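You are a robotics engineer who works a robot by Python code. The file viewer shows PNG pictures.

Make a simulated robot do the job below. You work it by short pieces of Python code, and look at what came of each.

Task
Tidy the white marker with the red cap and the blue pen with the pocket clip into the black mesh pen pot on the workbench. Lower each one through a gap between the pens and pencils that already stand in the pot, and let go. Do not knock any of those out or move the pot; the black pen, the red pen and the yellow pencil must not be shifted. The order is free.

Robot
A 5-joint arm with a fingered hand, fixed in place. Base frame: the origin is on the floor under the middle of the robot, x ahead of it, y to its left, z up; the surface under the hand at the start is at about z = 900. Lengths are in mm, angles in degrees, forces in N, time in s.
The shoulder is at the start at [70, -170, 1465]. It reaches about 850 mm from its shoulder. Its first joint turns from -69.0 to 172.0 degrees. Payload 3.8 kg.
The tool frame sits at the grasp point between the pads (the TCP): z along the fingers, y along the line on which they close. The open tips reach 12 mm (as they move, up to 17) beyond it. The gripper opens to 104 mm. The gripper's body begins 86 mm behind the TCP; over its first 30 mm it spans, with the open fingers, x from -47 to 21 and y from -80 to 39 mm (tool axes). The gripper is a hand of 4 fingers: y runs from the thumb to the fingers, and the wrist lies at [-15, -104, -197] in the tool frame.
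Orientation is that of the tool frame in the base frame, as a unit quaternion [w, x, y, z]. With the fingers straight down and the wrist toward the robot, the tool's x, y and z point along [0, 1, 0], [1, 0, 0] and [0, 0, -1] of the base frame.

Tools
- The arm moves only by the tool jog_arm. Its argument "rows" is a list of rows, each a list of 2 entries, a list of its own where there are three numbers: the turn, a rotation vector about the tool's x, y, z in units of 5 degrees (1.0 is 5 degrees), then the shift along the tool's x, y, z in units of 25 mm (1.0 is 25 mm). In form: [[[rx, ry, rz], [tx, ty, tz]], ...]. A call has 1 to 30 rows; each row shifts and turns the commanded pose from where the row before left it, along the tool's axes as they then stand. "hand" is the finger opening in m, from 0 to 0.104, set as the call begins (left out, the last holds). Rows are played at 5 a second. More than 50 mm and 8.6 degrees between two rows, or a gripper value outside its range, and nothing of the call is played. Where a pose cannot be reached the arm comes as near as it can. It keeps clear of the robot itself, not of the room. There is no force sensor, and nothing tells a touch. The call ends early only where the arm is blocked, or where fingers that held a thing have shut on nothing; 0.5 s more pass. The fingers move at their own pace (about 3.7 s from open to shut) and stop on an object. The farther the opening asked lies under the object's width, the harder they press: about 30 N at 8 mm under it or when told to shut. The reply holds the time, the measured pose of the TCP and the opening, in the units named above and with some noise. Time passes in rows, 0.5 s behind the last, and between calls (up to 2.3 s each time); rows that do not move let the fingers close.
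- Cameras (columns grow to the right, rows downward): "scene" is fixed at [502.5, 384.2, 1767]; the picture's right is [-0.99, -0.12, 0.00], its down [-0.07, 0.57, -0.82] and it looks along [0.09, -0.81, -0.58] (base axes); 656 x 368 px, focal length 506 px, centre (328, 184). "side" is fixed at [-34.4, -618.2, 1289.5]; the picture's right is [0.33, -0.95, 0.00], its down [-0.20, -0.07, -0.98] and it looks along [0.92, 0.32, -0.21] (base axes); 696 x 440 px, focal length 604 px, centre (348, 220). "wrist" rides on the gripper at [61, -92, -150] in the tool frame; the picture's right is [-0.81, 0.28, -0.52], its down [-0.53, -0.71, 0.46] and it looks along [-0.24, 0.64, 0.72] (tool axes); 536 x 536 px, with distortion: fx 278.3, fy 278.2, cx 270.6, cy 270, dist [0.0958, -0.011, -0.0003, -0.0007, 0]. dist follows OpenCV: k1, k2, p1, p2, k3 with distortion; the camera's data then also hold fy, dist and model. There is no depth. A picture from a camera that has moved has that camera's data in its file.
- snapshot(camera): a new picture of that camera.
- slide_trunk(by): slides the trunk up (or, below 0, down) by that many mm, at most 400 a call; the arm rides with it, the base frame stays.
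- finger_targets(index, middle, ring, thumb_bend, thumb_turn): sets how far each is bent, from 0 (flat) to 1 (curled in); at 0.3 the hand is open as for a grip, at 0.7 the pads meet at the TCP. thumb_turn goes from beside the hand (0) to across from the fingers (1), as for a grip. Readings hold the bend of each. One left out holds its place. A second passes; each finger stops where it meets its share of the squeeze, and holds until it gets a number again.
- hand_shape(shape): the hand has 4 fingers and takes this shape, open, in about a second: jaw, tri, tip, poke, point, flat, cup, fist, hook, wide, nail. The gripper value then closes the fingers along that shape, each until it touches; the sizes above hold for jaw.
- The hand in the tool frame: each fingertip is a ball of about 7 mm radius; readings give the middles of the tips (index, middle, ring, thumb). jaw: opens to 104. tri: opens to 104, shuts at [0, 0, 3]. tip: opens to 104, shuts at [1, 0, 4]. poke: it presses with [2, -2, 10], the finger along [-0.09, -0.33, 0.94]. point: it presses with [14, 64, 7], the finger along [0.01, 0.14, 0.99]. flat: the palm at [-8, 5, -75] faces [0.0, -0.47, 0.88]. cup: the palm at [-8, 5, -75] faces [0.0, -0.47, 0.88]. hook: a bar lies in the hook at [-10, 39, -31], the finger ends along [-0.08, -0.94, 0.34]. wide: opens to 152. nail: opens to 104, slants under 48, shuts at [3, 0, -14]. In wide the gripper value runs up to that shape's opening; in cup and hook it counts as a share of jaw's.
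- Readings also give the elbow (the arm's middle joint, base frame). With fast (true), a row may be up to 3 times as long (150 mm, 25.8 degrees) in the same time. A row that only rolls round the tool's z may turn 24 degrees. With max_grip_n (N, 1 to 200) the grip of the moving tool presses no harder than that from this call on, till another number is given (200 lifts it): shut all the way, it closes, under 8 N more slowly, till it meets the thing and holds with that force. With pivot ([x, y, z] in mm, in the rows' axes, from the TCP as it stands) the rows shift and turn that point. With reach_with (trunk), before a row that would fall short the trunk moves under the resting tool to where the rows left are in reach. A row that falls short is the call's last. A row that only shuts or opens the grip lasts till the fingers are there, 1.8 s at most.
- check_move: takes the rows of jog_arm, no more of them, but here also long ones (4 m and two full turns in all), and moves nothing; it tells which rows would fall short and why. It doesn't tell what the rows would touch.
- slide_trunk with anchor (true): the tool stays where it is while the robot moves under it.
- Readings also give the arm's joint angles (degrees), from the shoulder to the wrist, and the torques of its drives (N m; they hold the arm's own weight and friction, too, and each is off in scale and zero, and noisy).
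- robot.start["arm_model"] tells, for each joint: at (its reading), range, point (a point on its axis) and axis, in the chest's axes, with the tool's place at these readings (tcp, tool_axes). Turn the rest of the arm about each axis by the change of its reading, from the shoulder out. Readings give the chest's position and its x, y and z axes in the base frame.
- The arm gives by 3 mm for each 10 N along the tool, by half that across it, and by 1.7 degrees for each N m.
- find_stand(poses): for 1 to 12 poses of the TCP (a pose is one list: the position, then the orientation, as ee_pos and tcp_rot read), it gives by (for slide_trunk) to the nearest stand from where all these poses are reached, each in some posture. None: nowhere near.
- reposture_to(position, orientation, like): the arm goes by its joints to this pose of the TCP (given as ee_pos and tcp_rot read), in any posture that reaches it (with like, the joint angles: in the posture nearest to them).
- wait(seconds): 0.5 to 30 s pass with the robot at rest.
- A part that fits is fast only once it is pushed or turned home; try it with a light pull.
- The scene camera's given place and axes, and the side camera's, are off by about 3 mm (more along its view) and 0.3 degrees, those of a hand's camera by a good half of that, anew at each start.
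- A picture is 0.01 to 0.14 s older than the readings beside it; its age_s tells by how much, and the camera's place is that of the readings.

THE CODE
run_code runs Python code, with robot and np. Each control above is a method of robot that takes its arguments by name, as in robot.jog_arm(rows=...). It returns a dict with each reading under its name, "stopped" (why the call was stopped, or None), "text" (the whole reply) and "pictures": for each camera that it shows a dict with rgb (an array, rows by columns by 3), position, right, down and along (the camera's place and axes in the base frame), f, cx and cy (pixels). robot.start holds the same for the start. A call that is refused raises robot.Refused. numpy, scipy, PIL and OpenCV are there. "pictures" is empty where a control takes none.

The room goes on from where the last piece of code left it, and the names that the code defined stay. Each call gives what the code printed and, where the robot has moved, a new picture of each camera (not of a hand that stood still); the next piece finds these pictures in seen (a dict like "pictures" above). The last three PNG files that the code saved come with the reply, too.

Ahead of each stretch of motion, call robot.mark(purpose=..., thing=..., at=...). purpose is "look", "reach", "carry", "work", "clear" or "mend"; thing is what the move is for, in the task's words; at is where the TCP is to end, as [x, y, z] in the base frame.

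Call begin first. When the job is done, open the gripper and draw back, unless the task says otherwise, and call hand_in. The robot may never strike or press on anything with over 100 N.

Request:
begin()

```text
The code runs in /workdir/runs/start0.
time_s: 0.0
ee_pos: [534.1, -493.3, 1152.5]
tcp_rot: [0.001, 0.707, 0.708, 0.0]
finger_gap: 103.6
shape: jaw
bend: [0.3, 0.3, 0.3, 0.3, 0.97]
fingertips: [[6.0, 57.9, 3.2], [-11.3, 58.7, 3.8], [-28.3, 58.4, -0.4], [0.0, -59.0, 1.9]]
joint angles: [-53.0, 122.7, 0.0, 83.2, 0.0, 6.8, 122.7]
joint torques: [11.54, 7.61, 1.06, -2.94, 0.09, -0.26, -0.01]
elbow: [237.1, -455.6, 1548.5]
trunk travel left (down, up): [-918.0, 22.0]
chest position: [-0.4, -0.8, 1464.7]
chest axes: [[1.0, 0.0, -0.0001], [0.0, 1.0, 0.0003], [0.0001, -0.0003, 1.0]]
at 0 s; pictures: scene, wrist, side
```

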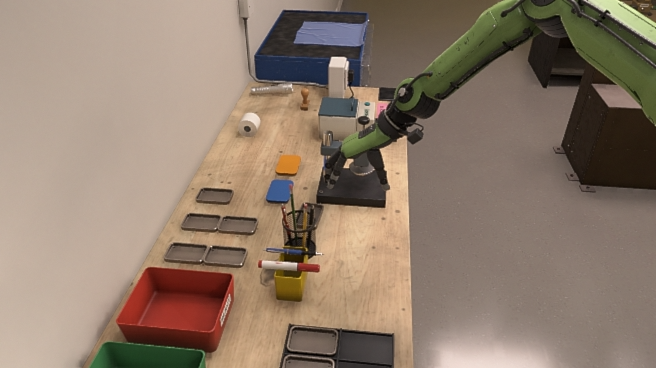

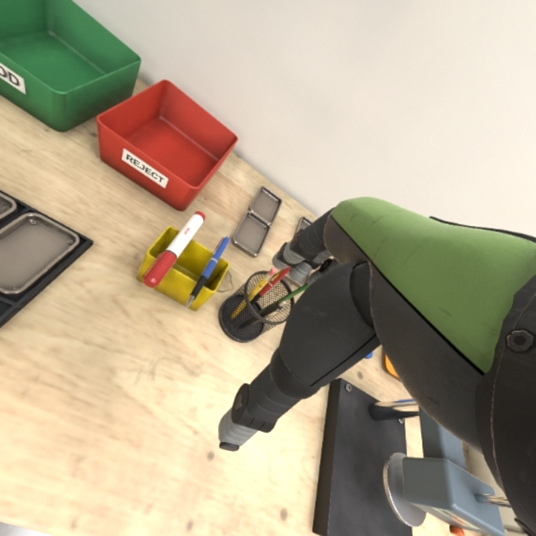

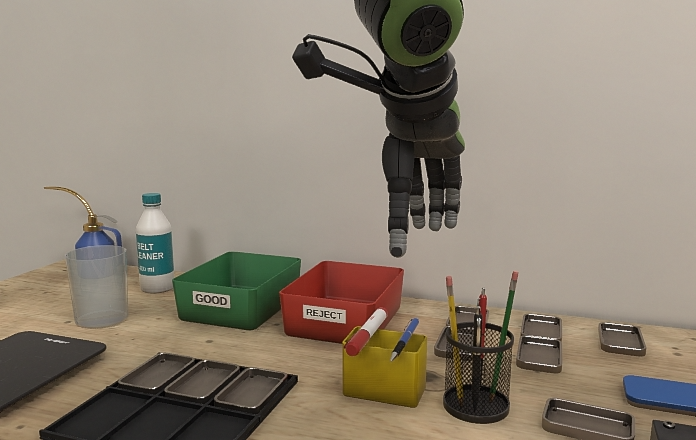

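```python
import numpy as np, cv2
from PIL import Image
S=robot.start
print({k:v for k,v in S.items() if k not in('pictures',)})
P=S['pictures']
for c in P: print(c,{k:v for k,v in P[c].items() if k!='rgb'})
def crop(pic,box,sc,name):
    im=Image.fromarray(pic['rgb']).crop(box); im=im.resize((im.width*sc,im.height*sc),Image.BICUBIC); im.save(name)
crop(P['scene'],(240,170,350,310),7,'a.png')
crop(P['side'],(330,255,540,435),5,'b.png')
crop(P['wrist'],(125,195,325,355),5,'c.png')
```

```text
{'stopped': None, 'text': 'time_s: 0.0\nee_pos: [534.1, -493.3, 1152.5]\ntcp_rot: [0.001, 0.707, 0.708, 0.0]\nfinger_gap: 103.6\nshape: jaw\nbend: [0.3, 0.3, 0.3, 0.3, 0.97]\nfingertips: [[6.0, 57.9, 3.2], [-11.3, 58.7, 3.8], [-28.3, 58.4, -0.4], [0.0, -59.0, 1.9]]\njoint angles: [-53.0, 122.7, 0.0, 83.2, 0.0, 6.8, 122.7]\njoint torques: [11.54, 7.61, 1.06, -2.94, 0.09, -0.26, -0.01]\nelbow: [237.1, -455.6, 1548.5]\ntrunk travel left (down, up): [-918.0, 22.0]\nchest position: [-0.4, -0.8, 1464.7]\nchest axes: [[1.0, 0.0, -0.0001], [0.0, 1.0, 0.0003], [0.0001, -0.0003, 1.0]]', 'time_s': 0.0, 'ee_pos': [534.1, -493.3, 1152.5], 'tcp_rot': [0.001, 0.707, 0.708, 0.0], 'finger_gap': 103.6, 'shape': 'jaw', 'bend': [0.3, 0.3, 0.3, 0.3, 0.97], 'fingertips': [[6.0, 57.9, 3.2], [-11.3, 58.7, 3.8], [-28.3, 58.4, -0.4], [0.0, -59.0, 1.9]], 'joint angles': [-53.0, 122.7, 0.0, 83.2, 0.0, 6.8, 122.7], 'joint torques': [11.54, 7.61, 1.06, -2.94, 0.09, -0.26, -0.01], 'elbow': [237.1, -455.6, 1548.5], 'trunk travel left (down, up)': [-918.0, 22.0], 'chest position': [-0.4, -0.8, 1464.7], 'chest axes': [[1.0, 0.0, -0.0001], [0.0, 1.0, 0.0003], [0.0001, -0.0003, 1.0]], 'arm_model': {'at': [-52.99, 122.7, 0.0, 83.23, -0.01, 6.77, 122.7], 'range': [[-66.0, 170.0], [-23.0, 147.0], [0.0, 0.0], [2.0, 144.0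], [0.0, 0.0], [-115.0, 115.0], [-172.0, 172.0]], 'point': [[69.9, -100.0, 0.1], [69.9, -169.2, 0.1], [113.9, -254.9, 33.3], [234.2, -454.9, 86.9], [303.7, -488.6, 30.9], [428.7, -507.8, -114.6], [461.8, -507.8, -158.5]], 'axis': [[0.0, -1.0, 0.0003], [-0.6019, 0.0002, 0.7985], [0.0, 0.0, 0.0], [0.672, 0.5404, 0.5064], [0.0, 0.0, 0.0], [0.672, 0.5404, 0.5064], [0.6019, -0.0002, -0.7985]], 'slides': [False, False, False, False, False, False, False], 'tcp': [533.2, -492.9, -311.8], 'tool_axes': [[0.0, 1.0, -0.0003], [1.0, 0.0, 0.0002], [0.0002, -0.0003, -1.0]]}}
scene {'position': array([ 502.5,  384.2, 1767. ]), 'right': array([-0.9933, -0.1152,  0.    ]), 'down': array([-0.0667,  0.575 , -0.8155]), 'along': array([ 0.0939, -0.81  , -0.5788]), 'f': 505.5, 'cx': 328.0, 'cy': 184.0, 'age_s': 0.096}
wrist {'position': array([ 441.7, -431.3, 1301.9]), 'right': array([ 0.2749, -0.8111,  0.5163]), 'down': array([-0.7136, -0.532 , -0.4559]), 'along': array([ 0.6444, -0.2432, -0.725 ]), 'f': 278.3, 'cx': 270.6, 'cy': 270.0, 'fy': 278.2, 'dist': array([ 0.0958, -0.011 , -0.0003, -0.0007,  0.    ]), 'model': 'radial', 'age_s': 0.027}
side {'position': array([ -34.4, -618.2, 1289.5]), 'right': array([ 0.325 , -0.9457,  0.    ]), 'down': array([-0.2009, -0.069 , -0.9772]), 'along': array([ 0.9241,  0.3175, -0.2124]), 'f': 604.4, 'cx': 348.0, 'cy': 220.0, 'age_s': 0.077}
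at 0 s; pictures: a.png, b.png, c.png
```

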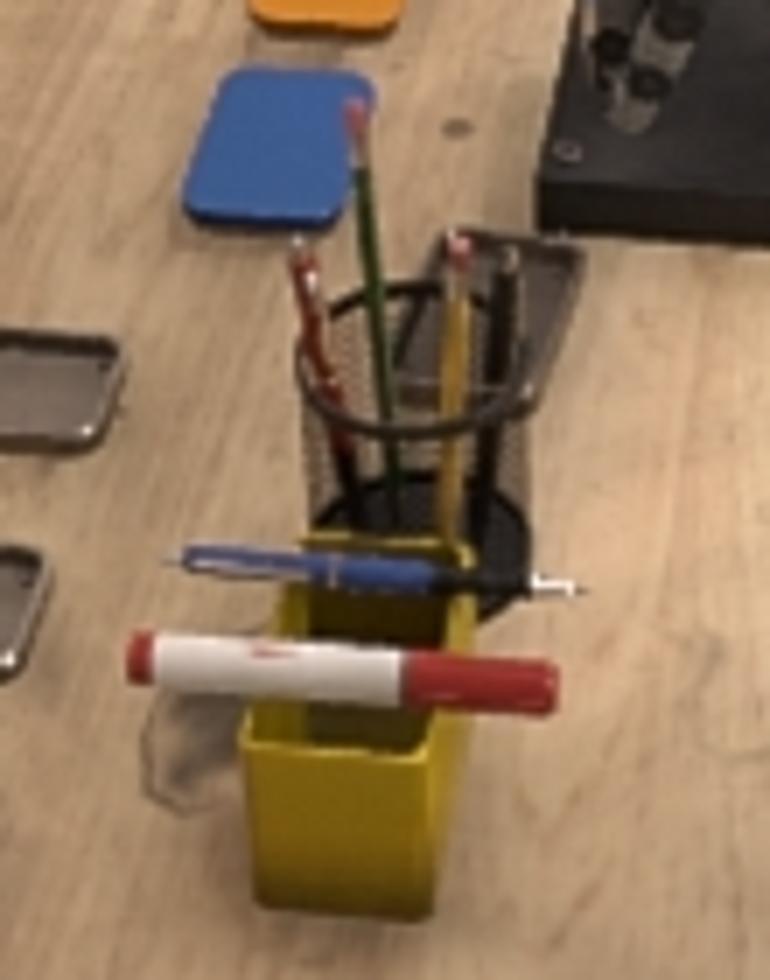

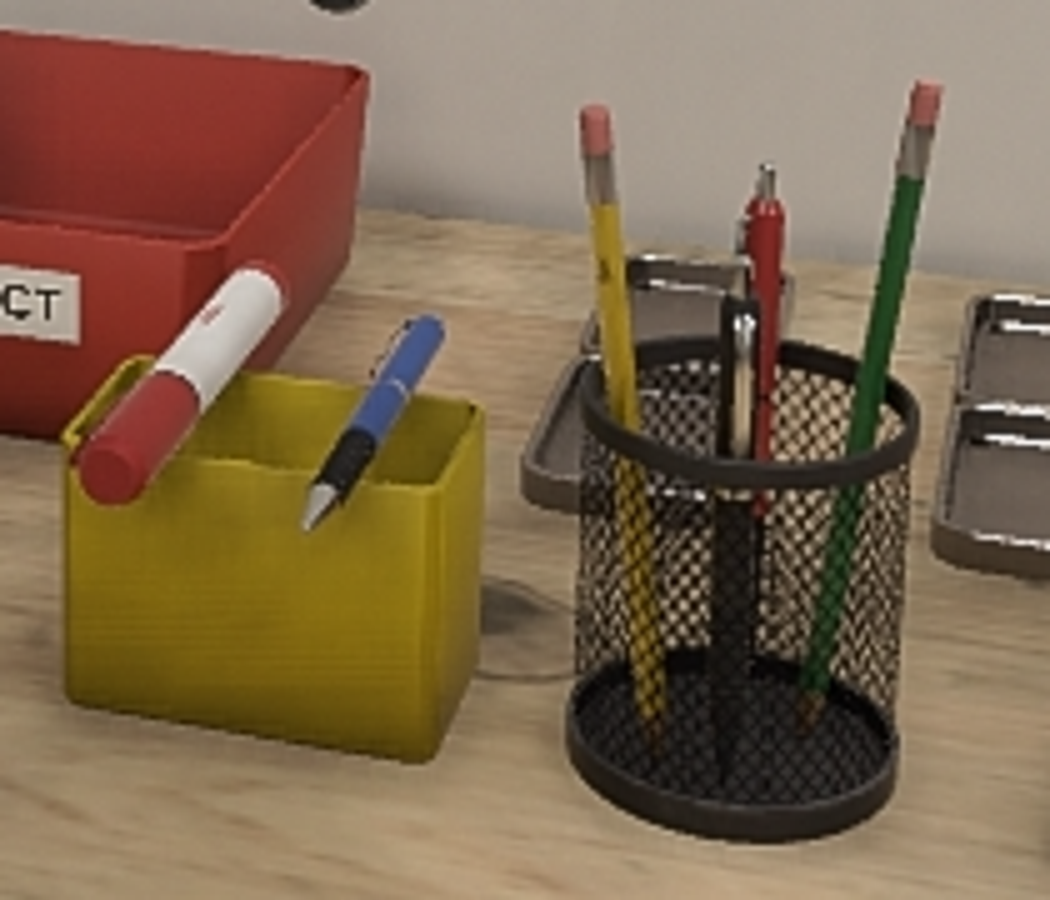

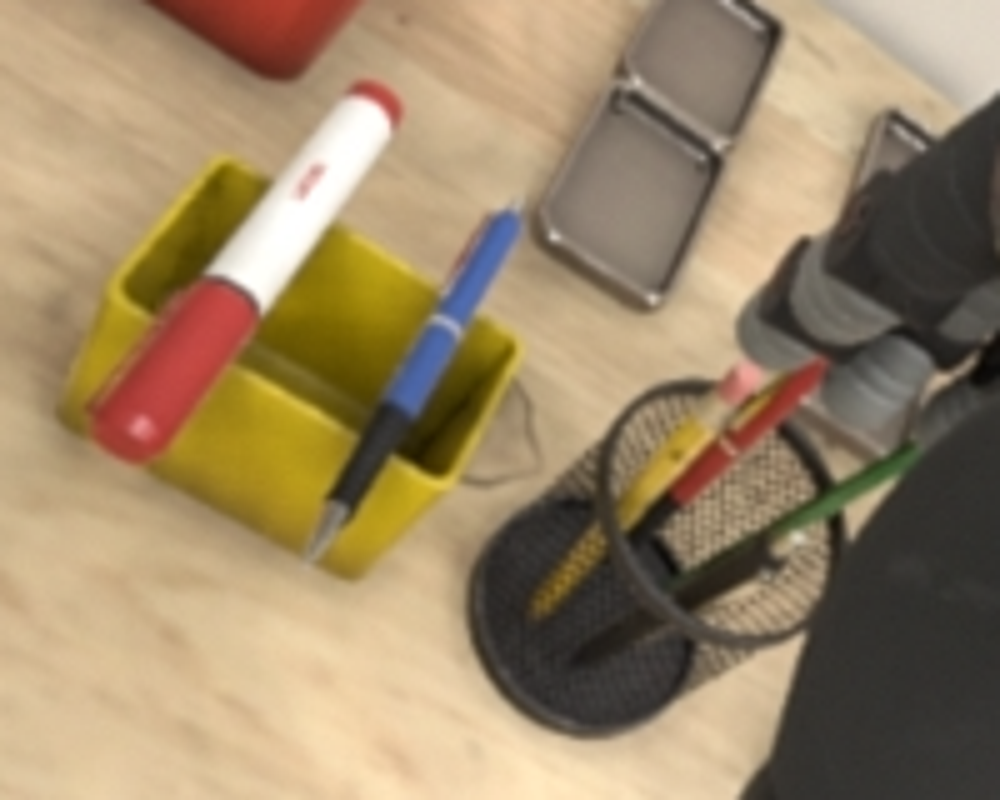

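```python
from scipy.spatial.transform import Rotation as Rot
from scipy.optimize import least_squares
def ray(pic,uv):
    u,v=uv
    if 'dist' in pic:
        K=np.array([[pic['f'],0,pic['cx']],[0,pic['fy'],pic['cy']],[0,0,1]])
        x,y=cv2.undistortPoints(np.array([[[u,v]]],float),K,np.array(pic['dist']))[0,0]
    else: x,y=(u-pic['cx'])/pic['f'],(v-pic['cy'])/pic['f']
    d=pic['along']+x*pic['right']+y*pic['down']
    return np.array(pic['position'],float),d/np.linalg.norm(d)
def proj(pic,X):
    X=np.atleast_2d(X)-pic['position']
    z=X@pic['along'];x=X@pic['right']/z;y=X@pic['down']/z
    if 'dist' in pic:
        k1,k2,p1,p2,k3=pic['dist'];r2=x*x+y*y;g=1+k1*r2+k2*r2**2+k3*r2**3
        x,y=x*g+2*p1*x*y+p2*(r2+2*x*x),y*g+p1*(r2+2*y*y)+2*p2*x*y
    return np.stack([pic['cx']+pic['f']*x,pic['cy']+pic.get('fy',pic['f'])*y],1)
def tri(obs):
    A=np.zeros((3,3));b=np.zeros(3)
    for pic,uv in obs:
        o,d=ray(pic,uv);M=np.eye(3)-np.outer(d,d);A+=M;b+=M@o
    X=np.linalg.solve(A,b)
    return X,[np.round(proj(p,X)[0]-uv,1).tolist() for p,uv in obs]
def onz(pic,uv,z):
    o,d=ray(pic,uv);return o+d*(z-o[2])/d[2]
sc=lambda x,y:(P['scene'],(240+x/7-.5,170+y/7-.5))
sd=lambda x,y:(P['side'],(330+x/5-.5,255+y/5-.5))
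wr=lambda x,y:(P['wrist'],(125+x/5-.5,195+y/5-.5))
pts={
'marker cap end':[sc(556,688),sd(108,472),wr(130,432)],
'marker tail':[sc(130,657),sd(260,280),wr(378,102)],
'marker cap edge':[sc(405,678),sd(175,392),wr(232,300)],
'pen tip':[sc(585,590),sd(305,530),wr(308,562)],
'pen tail(blue end)':[sc(183,558),sd(432,325),wr(510,215)],
'pen ring':[sc(333,572),sd(395,390),wr(445,326)],
'pen grip start':[sc(433,578),sd(362,440),wr(398,412)],
'yellow top':[sc(458,238),sd(595,108),wr(745,372)],
'green top':[sc(355,102),sd(928,84)],
'red top':[sc(298,238),sd(767,165)],
'black top':[sc(510,250),sd(738,300),wr(800,540)],
'yellow tip':[sd(660,755),wr(530,620)],
'black tip':[sd(724,785),wr(570,662)],
'bin c1':[sc(425,757),sd(66,438),wr(112,290)],
'bin c2':[sc(243,742),sd(137,358),wr(222,157)],
'bin c3':[sc(305,537),sd(482,402),wr(522,342)],
'bin c4':[sc(472,545),sd(438,490),wr(447,486)],
'bin b1':[sc(432,915),sd(68,700),wr(60,415)],
}
T={}
for k,o in pts.items():
    T[k],e=tri(o);print(k,T[k].round(1),e)
```

```text
marker cap end [ 611.7 -402.   980.1] [[0.9, -0.2], [1.5, 1.4], [-0.7, -2.6]]
marker tail [ 747.2 -401.4  979.3] [[0.8, -0.4], [1.1, 1.9], [-0.4, -2.6]]
marker cap edge [ 659.5 -402.5  980. ] [[0.8, -0.7], [0.3, 2.5], [0.0, -3.0]]
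pen tip [ 608.1 -452.8  974.4] [[1.2, -0.1], [1.9, 1.4], [-0.7, -3.2]]
pen tail(blue end) [ 741.8 -452.3  975.1] [[0.7, -0.3], [1.0, 1.5], [-0.3, -2.1]]
pen ring [ 692.1 -452.7  974.9] [[0.7, -0.6], [0.4, 2.2], [-0.1, -2.3]]
pen grip start [ 658.7 -453.   975.2] [[0.9, -0.5], [1.0, 2.0], [-0.5, -2.7]]
yellow top [ 655.9 -509.8 1070. ] [[1.2, 0.0], [1.9, 1.4], [-0.5, -3.5]]
green top [ 705.  -580.8 1070.2] [[-0.0, -0.1], [-0.1, 0.2]]
red top [ 718.8 -541.7 1040.6] [[-0.0, -0.1], [-0.1, 0.2]]
black top [ 645.7 -549.2 1034.3] [[0.9, 0.5], [4.5, -1.9], [-3.3, -1.8]]
yellow tip [ 658.6 -529.7  905.4] [[0.5, -0.2], [-0.4, 0.0]]
black tip [ 653.  -547.   903.9] [[1.2, -0.5], [-1.0, 0.0]]
bin c1 [ 649.4 -377.6  969.8] [[0.9, -0.0], [1.1, 1.3], [-0.2, -2.4]]
bin c2 [ 706.3 -377.5  969.2] [[1.0, 0.1], [0.6, 1.5], [0.5, -2.5]]
bin c3 [ 705.7 -474.1  969.5] [[0.7, -0.6], [1.1, 1.8], [-0.8, -2.2]]
bin c4 [ 649.2 -475.1  969.9] [[0.9, -0.3], [1.3, 1.4], [-0.6, -2.4]]
bin b1 [ 649.2 -378.   897.1] [[1.0, 0.2], [1.1, 0.8], [0.1, -2.0]]
at 0 s; pictures: none, as the robot has not moved
```

```python
AM=S['arm_model']
q0=np.array(AM['at']);JP=np.array(AM['point']);JA=np.array(AM['axis']);RNG=np.array(AM['range'])
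ACT=[0,1,3,5,6]
R0=np.array(AM['tool_axes']).T; U,_,Vt=np.linalg.svd(R0);R0=U@Vt
p0=np.array(AM['tcp']);CH=np.array([0,0,1464.7])
def fk(q5,h=0,full=False):
    R=np.eye(3);t=np.zeros(3);J=[]
    for a,i in zip(q5,ACT):
        ax=JA[i]/np.linalg.norm(JA[i])
        J.append(R@JP[i]+t+CH+[0,0,h])
        Ri=cv2.Rodrigues(ax*np.radians(a-q0[i]))[0]
        t=R@(JP[i]-Ri@JP[i])+t;R=R@Ri
    p=R@p0+t+CH+[0,0,h]
    return (p,R@R0,J) if full else (p,R@R0)
LO=np.r_[RNG[ACT,0],-900];HI=np.r_[RNG[ACT,1],20]
def rv(R): return cv2.Rodrigues(R)[0].ravel()
def ik6(p,R,seeds=12,x0=None):
    out=[];rs=np.random.RandomState(0)
    for s in range(seeds):
        x=np.clip(x0,LO+1e-3,HI-1e-3) if (x0 is not None and s==0) else LO+(HI-LO)*rs.rand(6)
        def f(x):
            pp,RR=fk(x[:5],x[5]);return np.r_[pp-p,200*(RR-R).ravel()]
        r=least_squares(f,x,bounds=(LO,HI),x_scale=[1,1,1,1,1,10],max_nfev=60)
        if r.cost<0.5 and not any(np.abs(r.x-o).max()<3 for o in out): out.append(r.x)
    return out
print(fk(q0[ACT],0,True))
def Rx(a):return Rot.from_euler('x',a,degrees=True).as_matrix()
def Ry(a):return Rot.from_euler('y',a,degrees=True).as_matrix()
def Rz(a):return Rot.from_euler('z',a,degrees=True).as_matrix()
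RA=np.array([[1,0,0],[0,-1,0],[0,0,-1.]]).T   # tool x=+X
RB=np.array([[-1,0,0],[0,1,0],[0,0,-1.]]).T   # tool x=-X
import time;t=time.time()
for nm,Rb in(('A',RA),('B',RB)):
  for x,tilts in((625,(0,20,40,60)),(735,(0,-20))):
    for tilt in tilts:
      for roll in(-30,-15,0,15,30):
        R=Rx(roll)@Ry(-tilt)@Rb
        s=ik6(np.array([x,-420,978]),R,6)
        print(nm,x,tilt,roll,[np.round(a).tolist() for a in s])
print(time.time()-t)
```

```text
(array([ 533.2, -492.9, 1152.9]), array([[ 2.99999972e-08,  9.99999980e-01,  1.99999987e-04],
       [ 9.99999955e-01,  2.99999970e-08, -2.99999981e-04],
       [-2.99999981e-04,  1.99999987e-04, -9.99999935e-01]]), [array([  69.9, -100. , 1464.8]), array([  69.9, -169.2, 1464.8]), array([ 234.2, -454.9, 1551.6]), array([ 428.7, -507.8, 1350.1]), array([ 461.8, -507.8, 1306.2])])
A 625 0 -30 []
A 625 0 -15 []
A 625 0 0 []
A 625 0 15 []
A 625 0 30 []
A 625 20 -30 []
A 625 20 -15 []
A 625 20 0 []
A 625 20 15 [[33.0, 24.0, 64.0, -79.0, 89.0, -58.0]]
A 625 20 30 []
A 625 40 -30 []
A 625 40 -15 []
A 625 40 0 []
A 625 40 15 [[21.0, 26.0, 77.0, -65.0, 107.0, -65.0]]
A 625 40 30 []
A 625 60 -30 []
A 625 60 -15 []
A 625 60 0 []
A 625 60 15 [[17.0, 33.0, 101.0, -72.0, 123.0, -222.0], [73.0, 30.0, 95.0, -113.0, 95.0, -589.0]]
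A 625 60 30 []
A 735 0 -30 []
A 735 0 -15 []
A 735 0 0 []
A 735 0 15 []
A 735 0 30 []
A 735 -20 -30 []
A 735 -20 -15 []
A 735 -20 0 []
A 735 -20 15 []
A 735 -20 30 []
B 625 0 -30 []
B 625 0 -15 []
B 625 0 0 []
B 625 0 15 []
B 625 0 30 []
B 625 20 -30 []
B 625 20 -15 []
B 625 20 0 []
B 625 20 15 []
B 625 20 30 []
B 625 40 -30 [[-43.0, 141.0, 81.0, 28.0, 33.0, -321.0]]
B 625 40 -15 []
B 625 40 0 []
B 625 40 15 []
B 625 40 30 []
B 625 60 -30 [[-25.0, 132.0, 86.0, 29.0, 18.0, -442.0], [-20.0, 139.0, 75.0, 44.0, 26.0, -552.0]]
B 625 60 -15 []
B 625 60 0 []
B 625 60 15 []
B 625 60 30 []
B 735 0 -30 []
B 735 0 -15 []
B 735 0 0 []
B 735 0 15 []
B 735 0 30 []
B 735 -20 -30 []
B 735 -20 -15 []
B 735 -20 0 []
B 735 -20 15 []
B 735 -20 30 []
5.160125732421875
at 0 s; pictures: none, as the robot has not moved
```

```python
def solve(fun,h,seeds=14,x0=None,tol=0.5):
    out=[];rs=np.random.RandomState(1)
    for s in range(seeds):
        x=np.clip(x0,LO[:5]+1e-3,HI[:5]-1e-3) if (x0 is not None and s==0) else (LO+(HI-LO)*rs.rand(6))[:5]
        r=least_squares(lambda x:fun(*fk(x,h)),x,bounds=(LO[:5],HI[:5]),max_nfev=50)
        if r.cost<tol and not any(np.abs(r.x-o).max()<3 for o in out): out.append(r.x)
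    return out
def dvec(a): return np.array([np.cos(np.radians(a)),0,np.sin(np.radians(a))])
def show(tag,s,h):
    for q in s:
        p,R,J=fk(q,h,True)
        print(tag,'h',h,'q',np.round(q).astype(int).tolist(),'y',R[:,1].round(2),'z',R[:,2].round(2),'wr',J[3].round(),'el',J[2].round())
np.set_printoptions(suppress=True,linewidth=200)
for a in (0,20,40,60,120,140,160,180):
    d=dvec(a);print('=== a',a)
    for h in (0,-150,-300):
        show(' grasp near',solve(lambda p,R:np.r_[p-[628,-420,978],200*(R@d-[1,0,0])],h),h)
    for h in (0,-150,-300):
        show(' grasp far ',solve(lambda p,R:np.r_[p-[730,-420,978],200*(R@d-[-1,0,0])],h),h)
    for h in (0,-150,-300):
        show(' release   ',solve(lambda p,R:np.r_[p-[680,-540,1070],200*(R@d-[0,0,-1])],h),h)
```

```text
14, 65] y [-0.   -0.88 -0.47] z [ 0.    0.47 -0.88] wr [ 613. -420. 1201.] el [ 367. -321. 1096.]
 release    h 0 q [35, 27, 24, 28, -68] y [ 0.8  0.6 -0. ] z [ 0.6 -0.8 -0. ] wr [ 478. -445. 1085.] el [ 268. -322. 1234.]
 release    h -150 q [23, 37, 71, -8, -57] y [0.8 0.6 0. ] z [ 0.6 -0.8 -0. ] wr [ 478. -445. 1085.] el [ 203. -372. 1075.]
 release    h -300 q [33, 40, 86, -36, -58] y [0.88 0.48 0.  ] z [ 0.48 -0.88 -0.  ] wr [ 494. -417. 1085.] el [ 238. -385.  962.]
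 release    h -300 q [-56, 145, 85, -57, 71] y [0.92 0.38 0.  ] z [ 0.38 -0.92 -0.  ] wr [ 508. -397. 1085.] el [ 317. -366. 1293.]
=== a 20
 grasp near h 0 q [35, 22, 50, -66, 89] y [-0.   -0.96 -0.29] z [ 0.34  0.27 -0.9 ] wr [ 546. -373. 1181.] el [ 276. -296. 1224.]
 grasp near h -150 q [37, 26, 75, -93, 87] y [ 0.   -0.97 -0.23] z [ 0.34  0.22 -0.91] wr [ 546. -360. 1178.] el [ 279. -316. 1089.]
 grasp near h -300 q [52, 28, 81, -112, 80] y [ 0.   -0.97 -0.25] z [ 0.34  0.23 -0.91] wr [ 546. -363. 1178.] el [ 325. -328. 1003.]
 grasp near h -300 q [-58, 141, 56, 54, -111] y [-0.   -0.62 -0.78] z [ 0.34  0.74 -0.58] wr [ 546. -497. 1172.] el [ 309. -382. 1281.]
 release    h 0 q [30, 28, 47, -8, -52] y [ 0.88  0.48 -0.  ] z [ 0.45 -0.82 -0.34] wr [ 502. -432. 1151.] el [ 245. -331. 1221.]
 release    h -150 q [31, 34, 75, -39, -48] y [ 0.92  0.4  -0.  ] z [ 0.37 -0.86 -0.34] wr [ 513. -416. 1151.] el [ 241. -358. 1088.]
 release    h -300 q [46, 34, 82, -61, -54] y [0.95 0.31 0.  ] z [ 0.29 -0.89 -0.34] wr [ 525. -401. 1151.] el [ 292. -361.  992.]
 release    h -300 q [-47, 140, 83, -30, 75] y [ 0.89  0.46 -0.  ] z [ 0.44 -0.83 -0.34] wr [ 504. -429. 1151.] el [ 278. -389. 1321.]
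=== a 40
 grasp near h 0 q [22, 23, 63, -52, 107] y [-0.   -0.95 -0.31] z [ 0.64  0.23 -0.73] wr [ 490. -364. 1145.] el [ 215. -303. 1187.]
 grasp near h -150 q [24, 28, 89, -78, 104] y [ 0.   -0.98 -0.2 ] z [ 0.64  0.16 -0.75] wr [ 490. -347. 1138.] el [ 218. -329. 1053.]
 grasp near h -300 q [-48, 133, 77, 28, -102] y [ 0.   -0.54 -0.84] z [ 0.64  0.65 -0.41] wr [ 490. -484. 1142.] el [ 262. -417. 1299.]
 grasp near h -300 q [33, 27, 31, 86, -46] y [0.   0.86 0.51] z [ 0.64 -0.39  0.66] wr [ 490. -438.  803.] el [ 261. -322.  928.]
 grasp near h -300 q [37, 31, 99, -99, 96] y [-0.   -0.99 -0.14] z [ 0.64  0.11 -0.76] wr [ 490. -336. 1133.] el [ 270. -343.  951.]
 release    h 0 q [39, 28, 45, -31, -38] y [0.97 0.24 0.  ] z [ 0.19 -0.74 -0.64] wr [ 544. -428. 1208.] el [ 281. -326. 1248.]
 release    h -150 q [44, 31, 66, -58, -37] y [ 0.99  0.16 -0.  ] z [ 0.12 -0.76 -0.64] wr [ 555. -417. 1208.] el [ 292. -344. 1125.]
 release    h -300 q [60, 32, 69, -75, -45] y [ 0.99  0.14 -0.  ] z [ 0.11 -0.76 -0.64] wr [ 557. -414. 1208.] el [ 334. -347. 1044.]
 release    h -300 q [-45, 138, 71, 2, 83] y [ 0.85  0.53 -0.  ] z [ 0.41 -0.65 -0.64] wr [ 516. -476. 1208.] el [ 269. -395. 1325.]
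=== a 60
 grasp near h 0 q [15, 24, 64, -34, 128] y [-0.   -0.89 -0.46] z [ 0.87  0.23 -0.44] wr [ 450. -367. 1102.] el [ 180. -306. 1173.]
 grasp near h -150 q [14, 31, 92, -61, 126] y [ 0.   -0.94 -0.34] z [ 0.87  0.17 -0.47] wr [ 450. -351. 1094.] el [ 170. -342. 1039.]
 grasp near h -300 q [-43, 128, 93, 2, -92] y [ 0.   -0.48 -0.88] z [ 0.87  0.44 -0.24] wr [ 450. -446. 1111.] el [ 236. -435. 1299.]
 grasp near h -300 q [19, 34, 59, 61, -29] y [0.   0.83 0.56] z [ 0.87 -0.28  0.42] wr [ 450. -459.  849.] el [ 189. -361.  910.]
 grasp near h -300 q [25, 35, 107, -82, 117] y [ 0.   -0.98 -0.18] z [ 0.87  0.09 -0.49] wr [ 450. -333. 1081.] el [ 214. -363.  924.]
 release    h 0 q [55, 27, 24, -38, -22] y [ 1.   -0.07  0.  ] z [-0.04 -0.5  -0.87] wr [ 582. -447. 1248.] el [ 334. -324. 1314.]
 release    h -150 q [57, 30, 51, -67, -21] y [ 0.99 -0.14  0.  ] z [-0.07 -0.5  -0.87] wr [ 589. -440. 1248.] el [ 332. -339. 1178.]
 release    h -300 q [73, 31, 51, -80, -32] y [ 1.   -0.08  0.  ] z [-0.04 -0.5  -0.87] wr [ 583. -446. 1248.] el [ 357. -343. 1107.]
 release    h -300 q [-53, 142, 49, 30, 105] y [ 0.91  0.41 -0.  ] z [ 0.21 -0.46 -0.87] wr [ 549. -505. 1248.] el [ 301. -378. 1304.]
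=== a 120
 grasp near h 0 q [17, 19, 64, -36, -144] y [ 0.    0.18 -0.98] z [ 0.87 -0.49 -0.09] wr [ 465. -329. 1100.] el [ 192. -280. 1166.]
 grasp near h -150 q [17, 24, 92, -63, -145] y [ 0.    0.07 -1.  ] z [ 0.87 -0.5  -0.03] wr [ 465. -316. 1090.] el [ 187. -308. 1026.]
 grasp near h -300 q [28, 35, 42, 69, 66] y [-0.   -0.3   0.95] z [0.87 0.48 0.15] wr [ 465. -495.  845.] el [ 228. -363.  933.]
 grasp near h -300 q [-43, 137, 98, -3, 4] y [-0.    0.62 -0.79] z [ 0.87 -0.39 -0.31] wr [ 465. -397. 1129.] el [ 259. -402. 1326.]
 grasp near h -300 q [27, 27, 106, -85, -153] y [ 0.   -0.05 -1.  ] z [ 0.87 -0.5   0.03] wr [ 465. -303. 1076.] el [ 234. -325.  910.]
 release    h 0 q [44, 30, 39, -45, 74] y [ 0.21 -0.98 -0.  ] z [ 0.49  0.11 -0.87] wr [ 549. -462. 1233.] el [ 294. -341. 1274.]
 release    h -150 q [48, 34, 61, -73, 75] y [ 0.12 -0.99 -0.  ] z [ 0.5   0.06 -0.87] wr [ 556. -450. 1233.] el [ 300. -359. 1149.]
 release    h -300 q [-54, 137, 47, 31, -170] y [ 0.7  -0.71  0.  ] z [ 0.35  0.35 -0.87] wr [ 527. -544. 1233.] el [ 289. -399. 1289.]
 release    h -300 q [65, 35, 62, -87, 64] y [ 0.17 -0.98  0.  ] z [ 0.49  0.09 -0.87] wr [ 552. -456. 1233.] el [ 334. -365. 1074.]
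=== a 140
 grasp near h 0 q [25, 17, 61, -54, -125] y [-0.    0.43 -0.9 ] z [ 0.64 -0.69 -0.33] wr [ 513. -319. 1141.] el [ 235. -270. 1184.]
 grasp near h -150 q [27, 21, 86, -80, -128] y [-0.    0.36 -0.93] z [ 0.64 -0.71 -0.28] wr [ 513. -308. 1133.] el [ 242. -290. 1046.]
 grasp near h -300 q [40, 23, 96, -102, -134] y [ 0.    0.32 -0.95] z [ 0.64 -0.73 -0.25] wr [ 513. -301. 1128.] el [ 295. -301.  945.]
 grasp near h -300 q [-46, 142, 82, 24, 32] y [ 0.    0.84 -0.54] z [ 0.64 -0.41 -0.64] wr [ 513. -421. 1170.] el [ 281. -379. 1330.]
 release    h 0 q [32, 32, 48, -29, 95] y [ 0.15 -0.99 -0.  ] z [ 0.76  0.12 -0.64] wr [ 505. -461. 1185.] el [ 248. -349. 1237.]
 release    h -150 q [35, 37, 73, -60, 98] y [ 0.03 -1.    0.  ] z [ 0.77  0.02 -0.64] wr [ 516. -440. 1185.] el [ 250. -373. 1109.]
 release    h -300 q [51, 38, 78, -79, 90] y [-0.02 -1.    0.  ] z [ 0.77 -0.02 -0.64] wr [ 522. -432. 1185.] el [ 297. -378. 1019.]
 release    h -300 q [-45, 131, 69, 2, -155] y [ 0.47 -0.88  0.  ] z [ 0.68  0.36 -0.64] wr [ 489. -523. 1185.] el [ 249. -424. 1303.]
=== a 160
 grasp near h 0 q [40, 16, 42, -65, -113] y [ 0.    0.59 -0.81] z [ 0.34 -0.76 -0.55] wr [ 575. -327. 1174.] el [ 304. -263. 1235.]
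 grasp near h -150 q [41, 19, 70, -93, -115] y [-0.    0.55 -0.83] z [ 0.34 -0.78 -0.52] wr [ 575. -319. 1170.] el [ 304. -278. 1092.]
 grasp near h -300 q [55, 20, 76, -113, -120] y [ 0.    0.56 -0.83] z [ 0.34 -0.78 -0.53] wr [ 575. -321. 1171.] el [ 346. -288. 1004.]
 release    h 0 q [31, 32, 35, 2, 106] y [ 0.22 -0.98  0.  ] z [ 0.92  0.21 -0.34] wr [ 471. -480. 1123.] el [ 243. -349. 1233.]
 release    h -150 q [24, 40, 73, -34, 116] y [ 0.13 -0.99 -0.  ] z [ 0.93  0.12 -0.34] wr [ 478. -461. 1123.] el [ 204. -389. 1092.]
 release    h -300 q [-47, 132, 84, -33, -134] y [ 0.16 -0.99 -0.  ] z [ 0.93  0.15 -0.34] wr [ 475. -468. 1123.] el [ 255. -422. 1298.]
 release    h -300 q [37, 43, 86, -60, 112] y [-0.01 -1.    0.  ] z [ 0.94 -0.01 -0.34] wr [ 491. -433. 1123.] el [ 245. -399.  984.]
=== a 180
 grasp near h -150 q [62, 18, 33, -94, -106] y [-0.    0.7  -0.72] z [ 0.   -0.72 -0.7 ] wr [ 643. -352. 1191.] el [ 369. -274. 1189.]
 grasp near h -300 q [73, 20, 40, -113, -109] y [-0.    0.73 -0.68] z [ 0.   -0.68 -0.73] wr [ 643. -363. 1194.] el [ 385. -283. 1102.]
 release    h -150 q [24, 40, 58, 3, 126] y [ 0.31 -0.95  0.  ] z [0.95 0.31 0.  ] wr [ 460. -503. 1055.] el [ 201. -388. 1089.]
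 release    h -300 q [27, 48, 81, -28, 131] y [ 0.19 -0.98  0.  ] z [0.98 0.19 0.  ] wr [ 467. -474. 1055.] el [ 199. -421.  974.]
 release    h -300 q [-59, 138, 84, -60, -110] y [-0.01 -1.    0.  ] z [ 1.   -0.01  0.  ] wr [ 483. -434. 1055.] el [ 302. -396. 1271.]
at 0 s; pictures: none, as the robot has not moved
```

```python
def avg(cam,n=8):
    ps=[robot.snapshot(camera=cam)['pictures'][cam] for _ in range(n)]
    p=dict(ps[0]);p['rgb']=np.mean([q['rgb'].astype(float) for q in ps],0).round().astype(np.uint8)
    for k in('position','right','down','along'): p[k]=np.mean([q[k] for q in ps],0)
    return p
P0={c:avg(c) for c in('scene','side','wrist')}
def crop(pic,box,sc,name,gamma=1.0,pts=None,lines=None):
    a=(255*(pic['rgb']/255.)**gamma).astype(np.uint8)
    im=Image.fromarray(a).crop(box); im=np.array(im.resize((im.width*sc,im.height*sc),Image.LANCZOS))
    tf=lambda X:((proj(pic,X)+.5-box[:2])*sc)
    if pts is not None:
        for u in tf(np.array(pts)): cv2.circle(im,tuple(int(round(v)) for v in u),3,(0,255,255),-1)
    for L in lines or []:
        cv2.polylines(im,[tf(np.array(L)).round().astype(np.int32)],False,(0,255,255),1,cv2.LINE_AA)
    Image.fromarray(im).save(name)
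crop(P0['side'],(430,262,535,430),7,'a.png',0.6)
crop(P0['side'],(280,0,480,270),4,'b.png',0.6)
crop(P0['scene'],(300,50,450,215),6,'c.png',0.6)
r=robot.snapshot(camera='side');print(r['text'])
```

```text
taken
at 0 s; pictures: a.png, b.png, c.png
```

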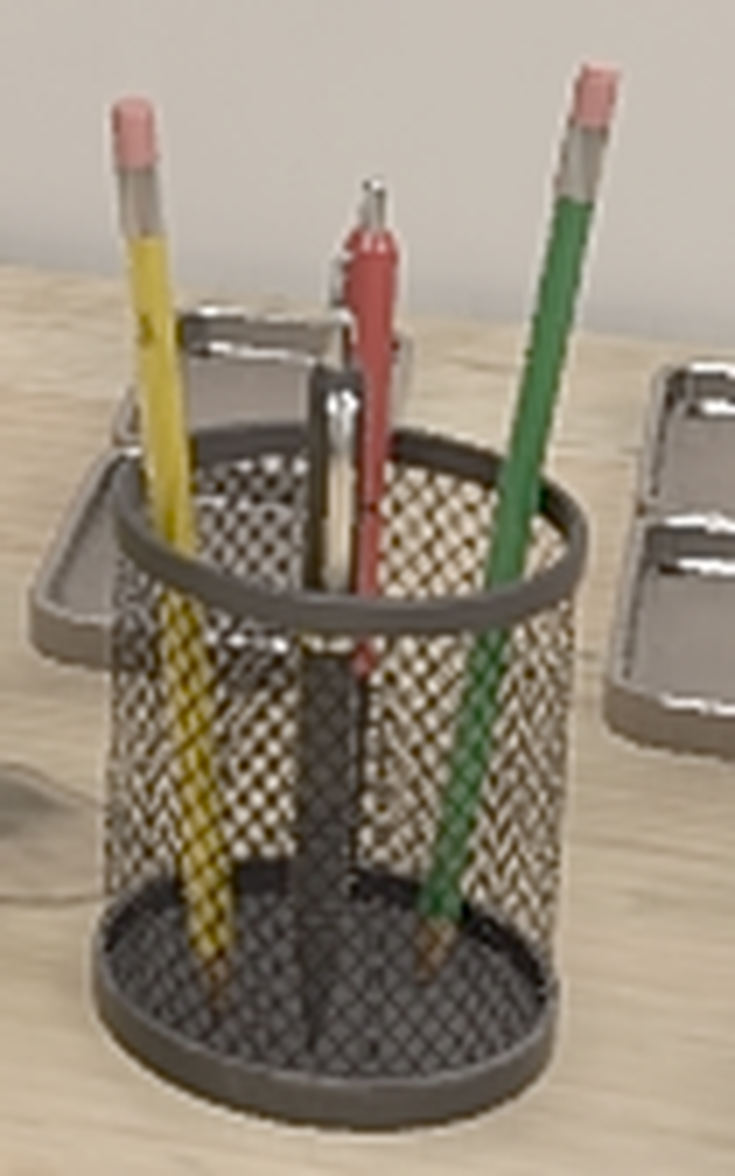

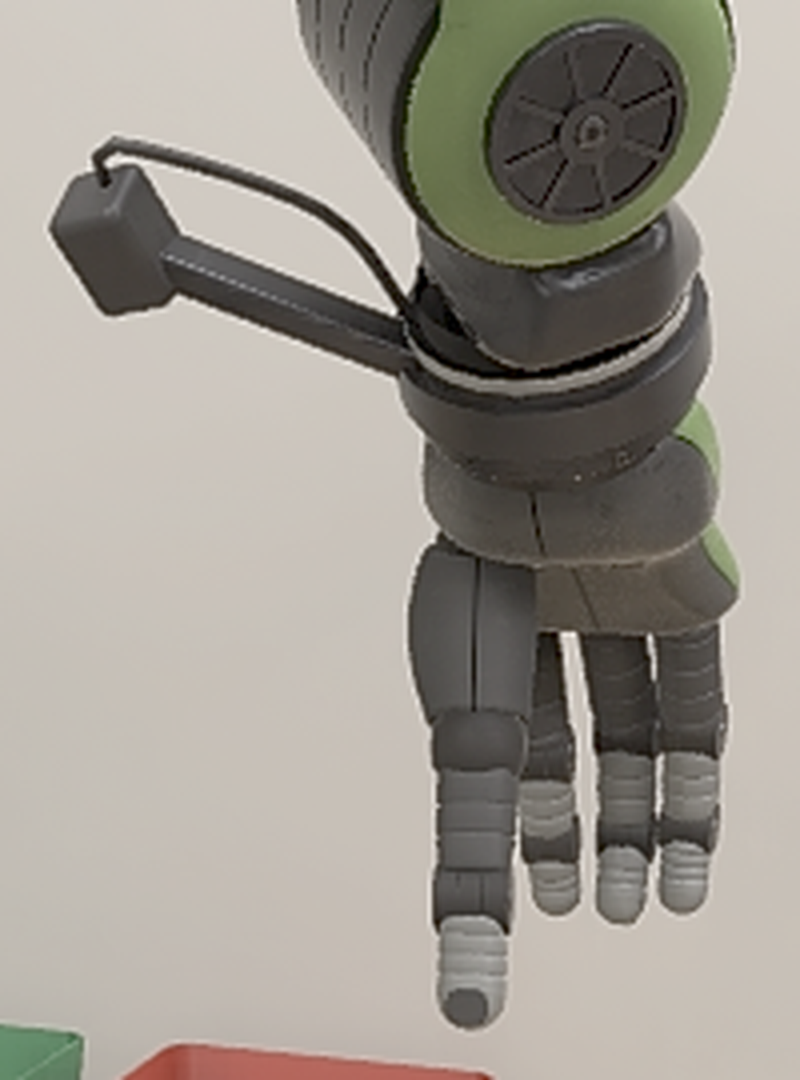

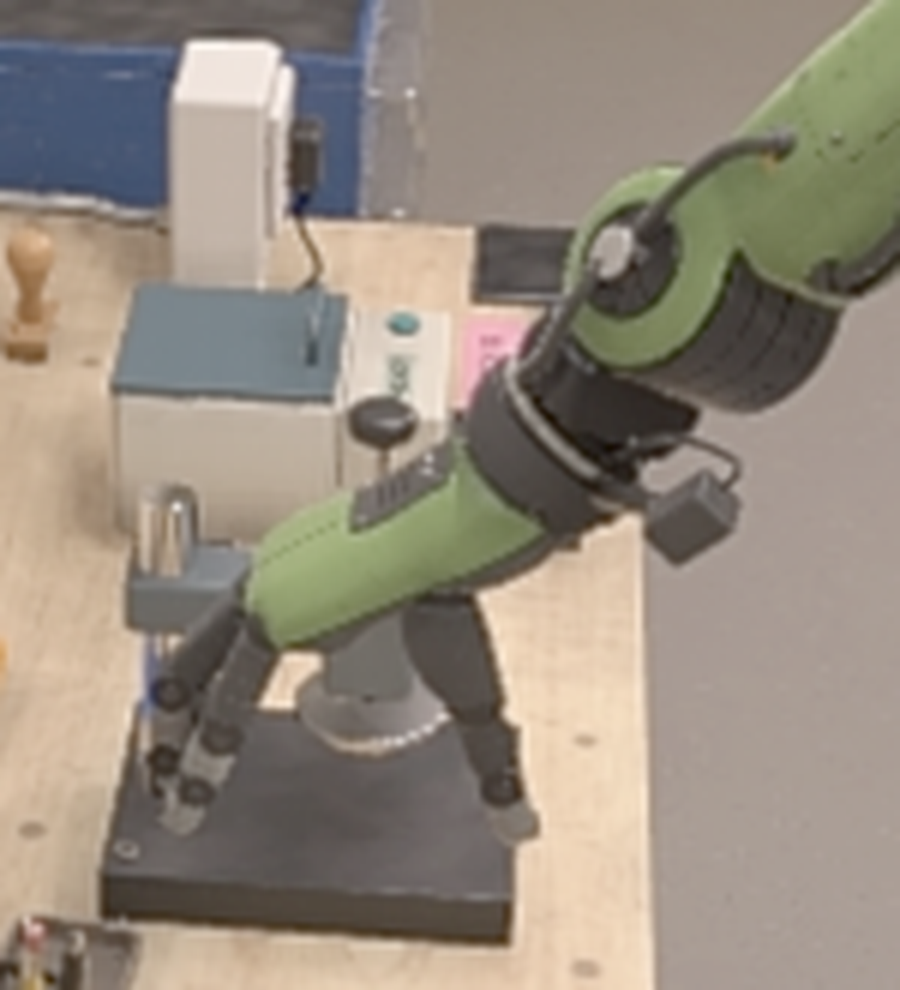

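```python
def pose(r):
    w,x,y,z=r['tcp_rot'];return np.array(r['ee_pos']),Rot.from_quat([x,y,z,w]).as_matrix()
def tips(r):
    p,R=pose(r);return p+np.array(r['fingertips'])@R.T
def circ(c,r,n=(0,0,1),N=48):
    n=np.array(n,float);n/=np.linalg.norm(n);a=np.cross(n,[.3,.9,.1]);a/=np.linalg.norm(a);b=np.cross(n,a)
    t=np.linspace(0,2*np.pi,N+1);return np.array(c)+r*(np.outer(np.cos(t),a)+np.outer(np.sin(t),b))
def balls(pic,C,r=7): return [circ(c,r,c-pic['position']) for c in C]
tp=tips(S)
crop(P0['side'],(375,190,470,265),10,'a.png',0.6,lines=balls(P0['side'],tp))
crop(P0['scene'],(315,150,400,200),12,'b.png',0.6,lines=balls(P0['scene'],tp))
crop(P0['wrist'],(210,255,315,350),10,'c.png',0.5)
```

```text
at 0 s; pictures: a.png, b.png, c.png
```

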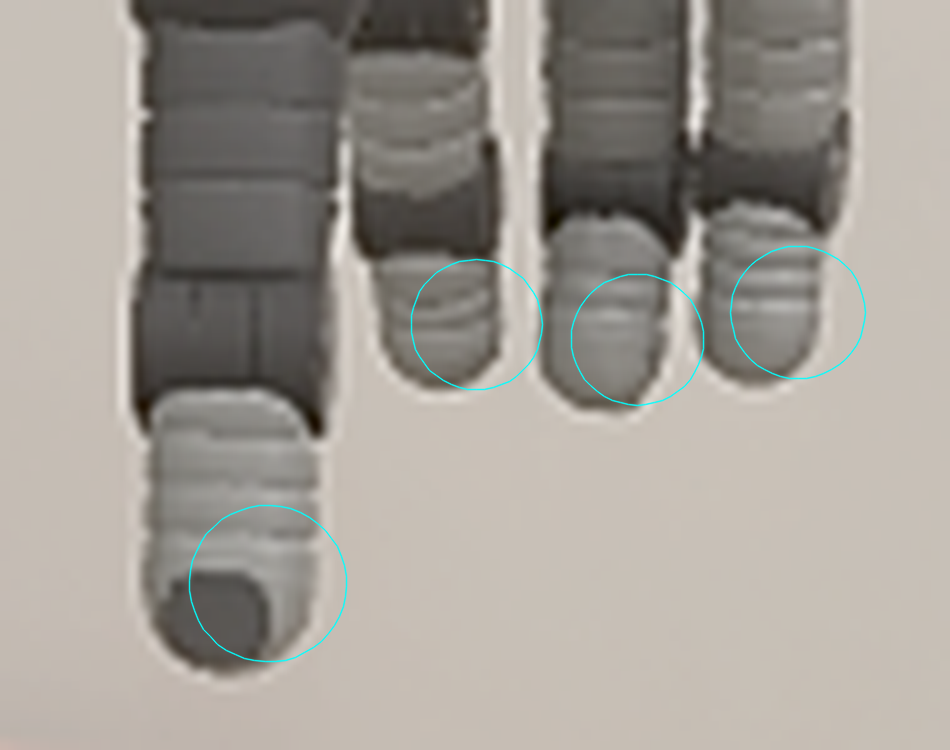

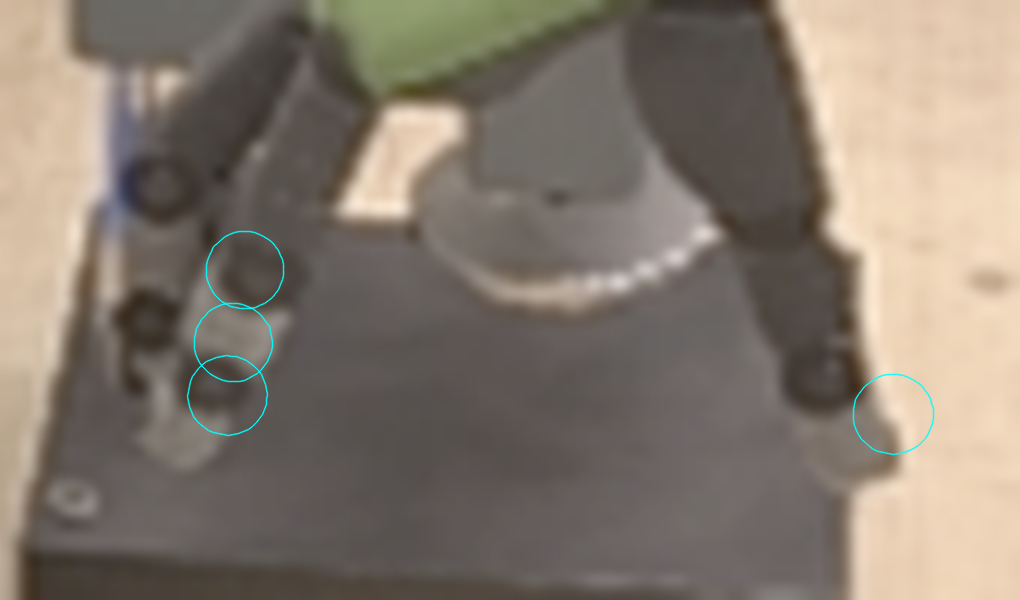

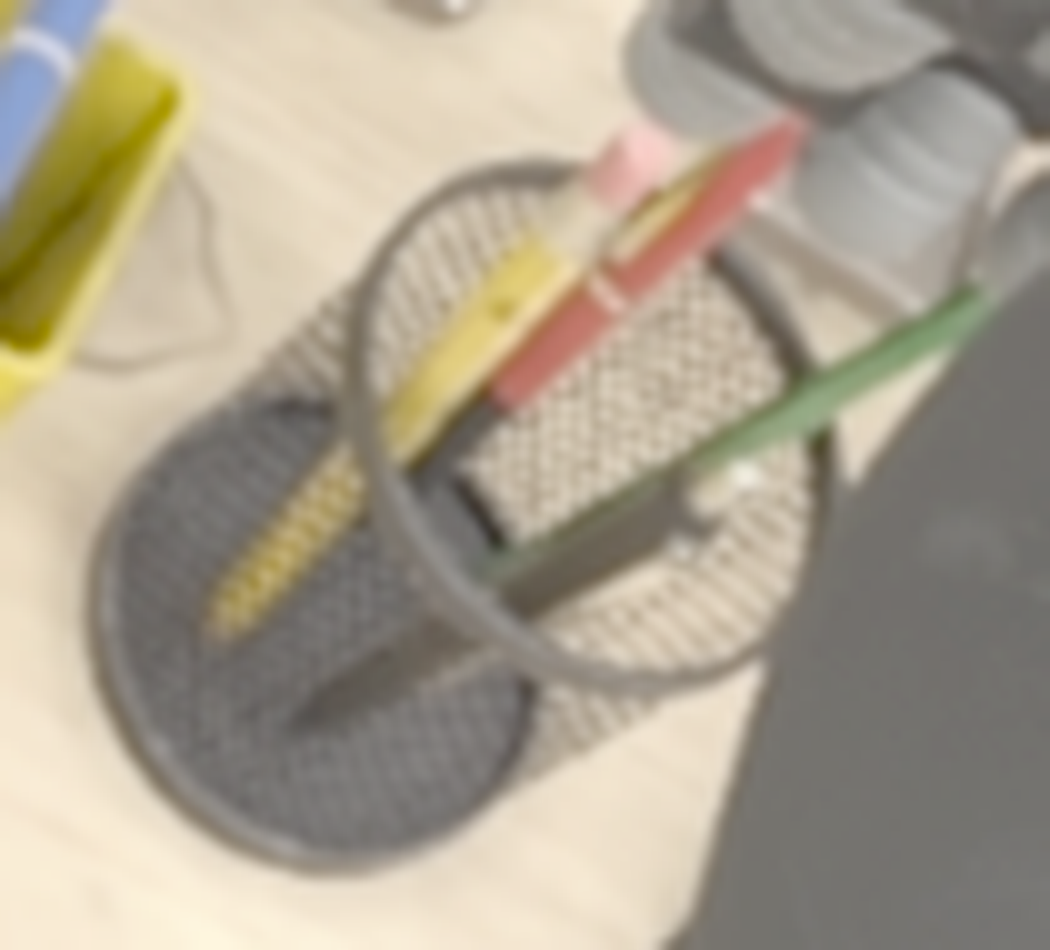

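```python
CAL={c:np.zeros(6) for c in('scene','side','wrist')}
def cal(pic,x):
    p=dict(pic);M=np.stack([pic['right'],pic['down'],pic['along']],1)
    M2=M@cv2.Rodrigues(np.radians(x[3:6]))[0]
    p['position']=pic['position']+M@x[:3];p['right'],p['down'],p['along']=M2.T
    return p
def cname(pic): return {505.5:'scene',604.4:'side',278.3:'wrist'}[pic['f']]
def C(pic): return cal(pic,CAL[cname(pic)])
FREE={k:[(P0[cname(p)],uv) for p,uv in o] for k,o in pts.items() if k not in('black top',)}
def px(box,s,x,y): return (box[0]+x/s-.5,box[1]+y/s-.5)
KNOWN=[(P0['side'],px((375,190),10,*u),tp[i]) for i,u in enumerate([(441,330),(603,348),(757,322),(231,590)])]
KNOWN+=[(P0['scene'],px((315,150),12,*u),tp[i]) for i,u in [(0,(183,430)),(3,(851,445))]]
def BA(verbose=True):
    ks=list(FREE);cs=['scene','side','wrist']
    X0=np.array([tri([(C(p),uv) for p,uv in FREE[k]])[0] for k in ks])
    def f(v):
        cc={c:v[6*i:6*i+6] for i,c in enumerate(cs)};X=v[18:].reshape(-1,3);r=[];cache={}
        def g(p):
            if id(p) not in cache: cache[id(p)]=cal(p,cc[cname(p)])
            return cache[id(p)]
        for c in cs: r+=list(cc[c]/(np.array([3,3,5,.3,.3,.3])*(.55 if c=='wrist' else 1)))
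        for k,x in zip(ks,X):
            for p,uv in FREE[k]: r+=list((proj(g(p),x)[0]-uv)/.6)
        for p,uv,x in KNOWN: r+=list((proj(g(p),x)[0]-uv)/(1.2 if cname(p)=='wrist' else .7))
        return np.array(r)
    s=least_squares(f,np.r_[np.concatenate([CAL[c] for c in cs]),X0.ravel()],loss='soft_l1',f_scale=2)
    for i,c in enumerate(cs): CAL[c]=s.x[6*i:6*i+6];print(c,CAL[c].round(2))
    for k,x in zip(ks,s.x[18:].reshape(-1,3)):
        T[k]=x
        if verbose: print(k,x.round(1),[(proj(C(p),x)[0]-uv).round(1).tolist() for p,uv in FREE[k]])
    print([(cname(p),(proj(C(p),x)[0]-uv).round(1).tolist()) for p,uv,x in KNOWN])
BA()
crop(C(P0['wrist']),(200,230,340,460),4,'c.png',0.6,lines=balls(P0['wrist'],tp))
```

```text
scene [ 1.54 -1.46  0.96  0.21  0.31  0.15]
side [ 2.66 -1.16 -3.09 -0.04  0.05 -0.07]
wrist [ 1.49 -0.25 -1.09 -0.01  0.11  0.05]
marker cap end [ 607.6 -405.8  984.4] [[-0.4, 0.1], [0.4, -0.2], [-0.4, 0.2]]
marker tail [ 741.3 -405.5  984.5] [[0.2, -0.2], [0.1, 0.4], [-0.0, -0.4]]
marker cap edge [ 654.3 -406.6  985.3] [[0.1, -0.8], [-0.7, 0.6], [0.5, -0.3]]
pen tip [ 603.5 -456.1  978.9] [[0.1, 0.2], [0.5, -0.2], [-0.4, -0.1]]
pen tail(blue end) [ 735.9 -456.   980.1] [[-0.0, 0.0], [-0.1, 0.0], [0.2, 0.0]]
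pen ring [ 686.7 -456.4  980.2] [[-0.2, -0.5], [-0.7, 0.4], [0.5, 0.0]]
pen grip start [ 653.5 -456.6  980.3] [[-0.0, -0.4], [-0.1, 0.2], [0.0, -0.1]]
yellow top [ 650.  -512.5 1074.3] [[0.5, 0.6], [0.2, -0.0], [0.1, -0.2]]
green top [ 697.2 -585.5 1074. ] [[0.1, 0.3], [0.1, -0.1]]
red top [ 711.2 -546.7 1044.4] [[0.0, 0.1], [0.0, -0.1]]
yellow tip [ 661.  -532.8  904.1] [[-0.1, 0.0], [0.2, 0.0]]
black tip [ 655.3 -550.1  902.5] [[0.4, -0.2], [-0.6, -0.0]]
bin c1 [ 644.9 -381.5  974.2] [[-0.1, 0.2], [0.1, -0.2], [-0.1, 0.2]]
bin c2 [ 700.8 -381.6  974. ] [[0.3, 0.3], [-0.4, 0.1], [0.7, -0.1]]
bin c3 [ 700.2 -477.7  974.8] [[-0.2, -0.4], [-0.0, 0.1], [-0.2, 0.1]]
bin c4 [ 644.4 -478.4  974.6] [[-0.2, 0.1], [0.0, -0.1], [-0.1, 0.2]]
bin b1 [ 644.9 -381.9  901.4] [[-0.1, 0.6], [0.0, -0.4], [0.1, 0.5]]
[('side', [0.1, 0.1]), ('side', [-0.1, -0.1]), ('side', [0.5, -0.2]), ('side', [-0.2, 0.1]), ('scene', [0.2, -0.3]), ('scene', [-0.0, -0.2])]
at 0 s; pictures: c.png
```

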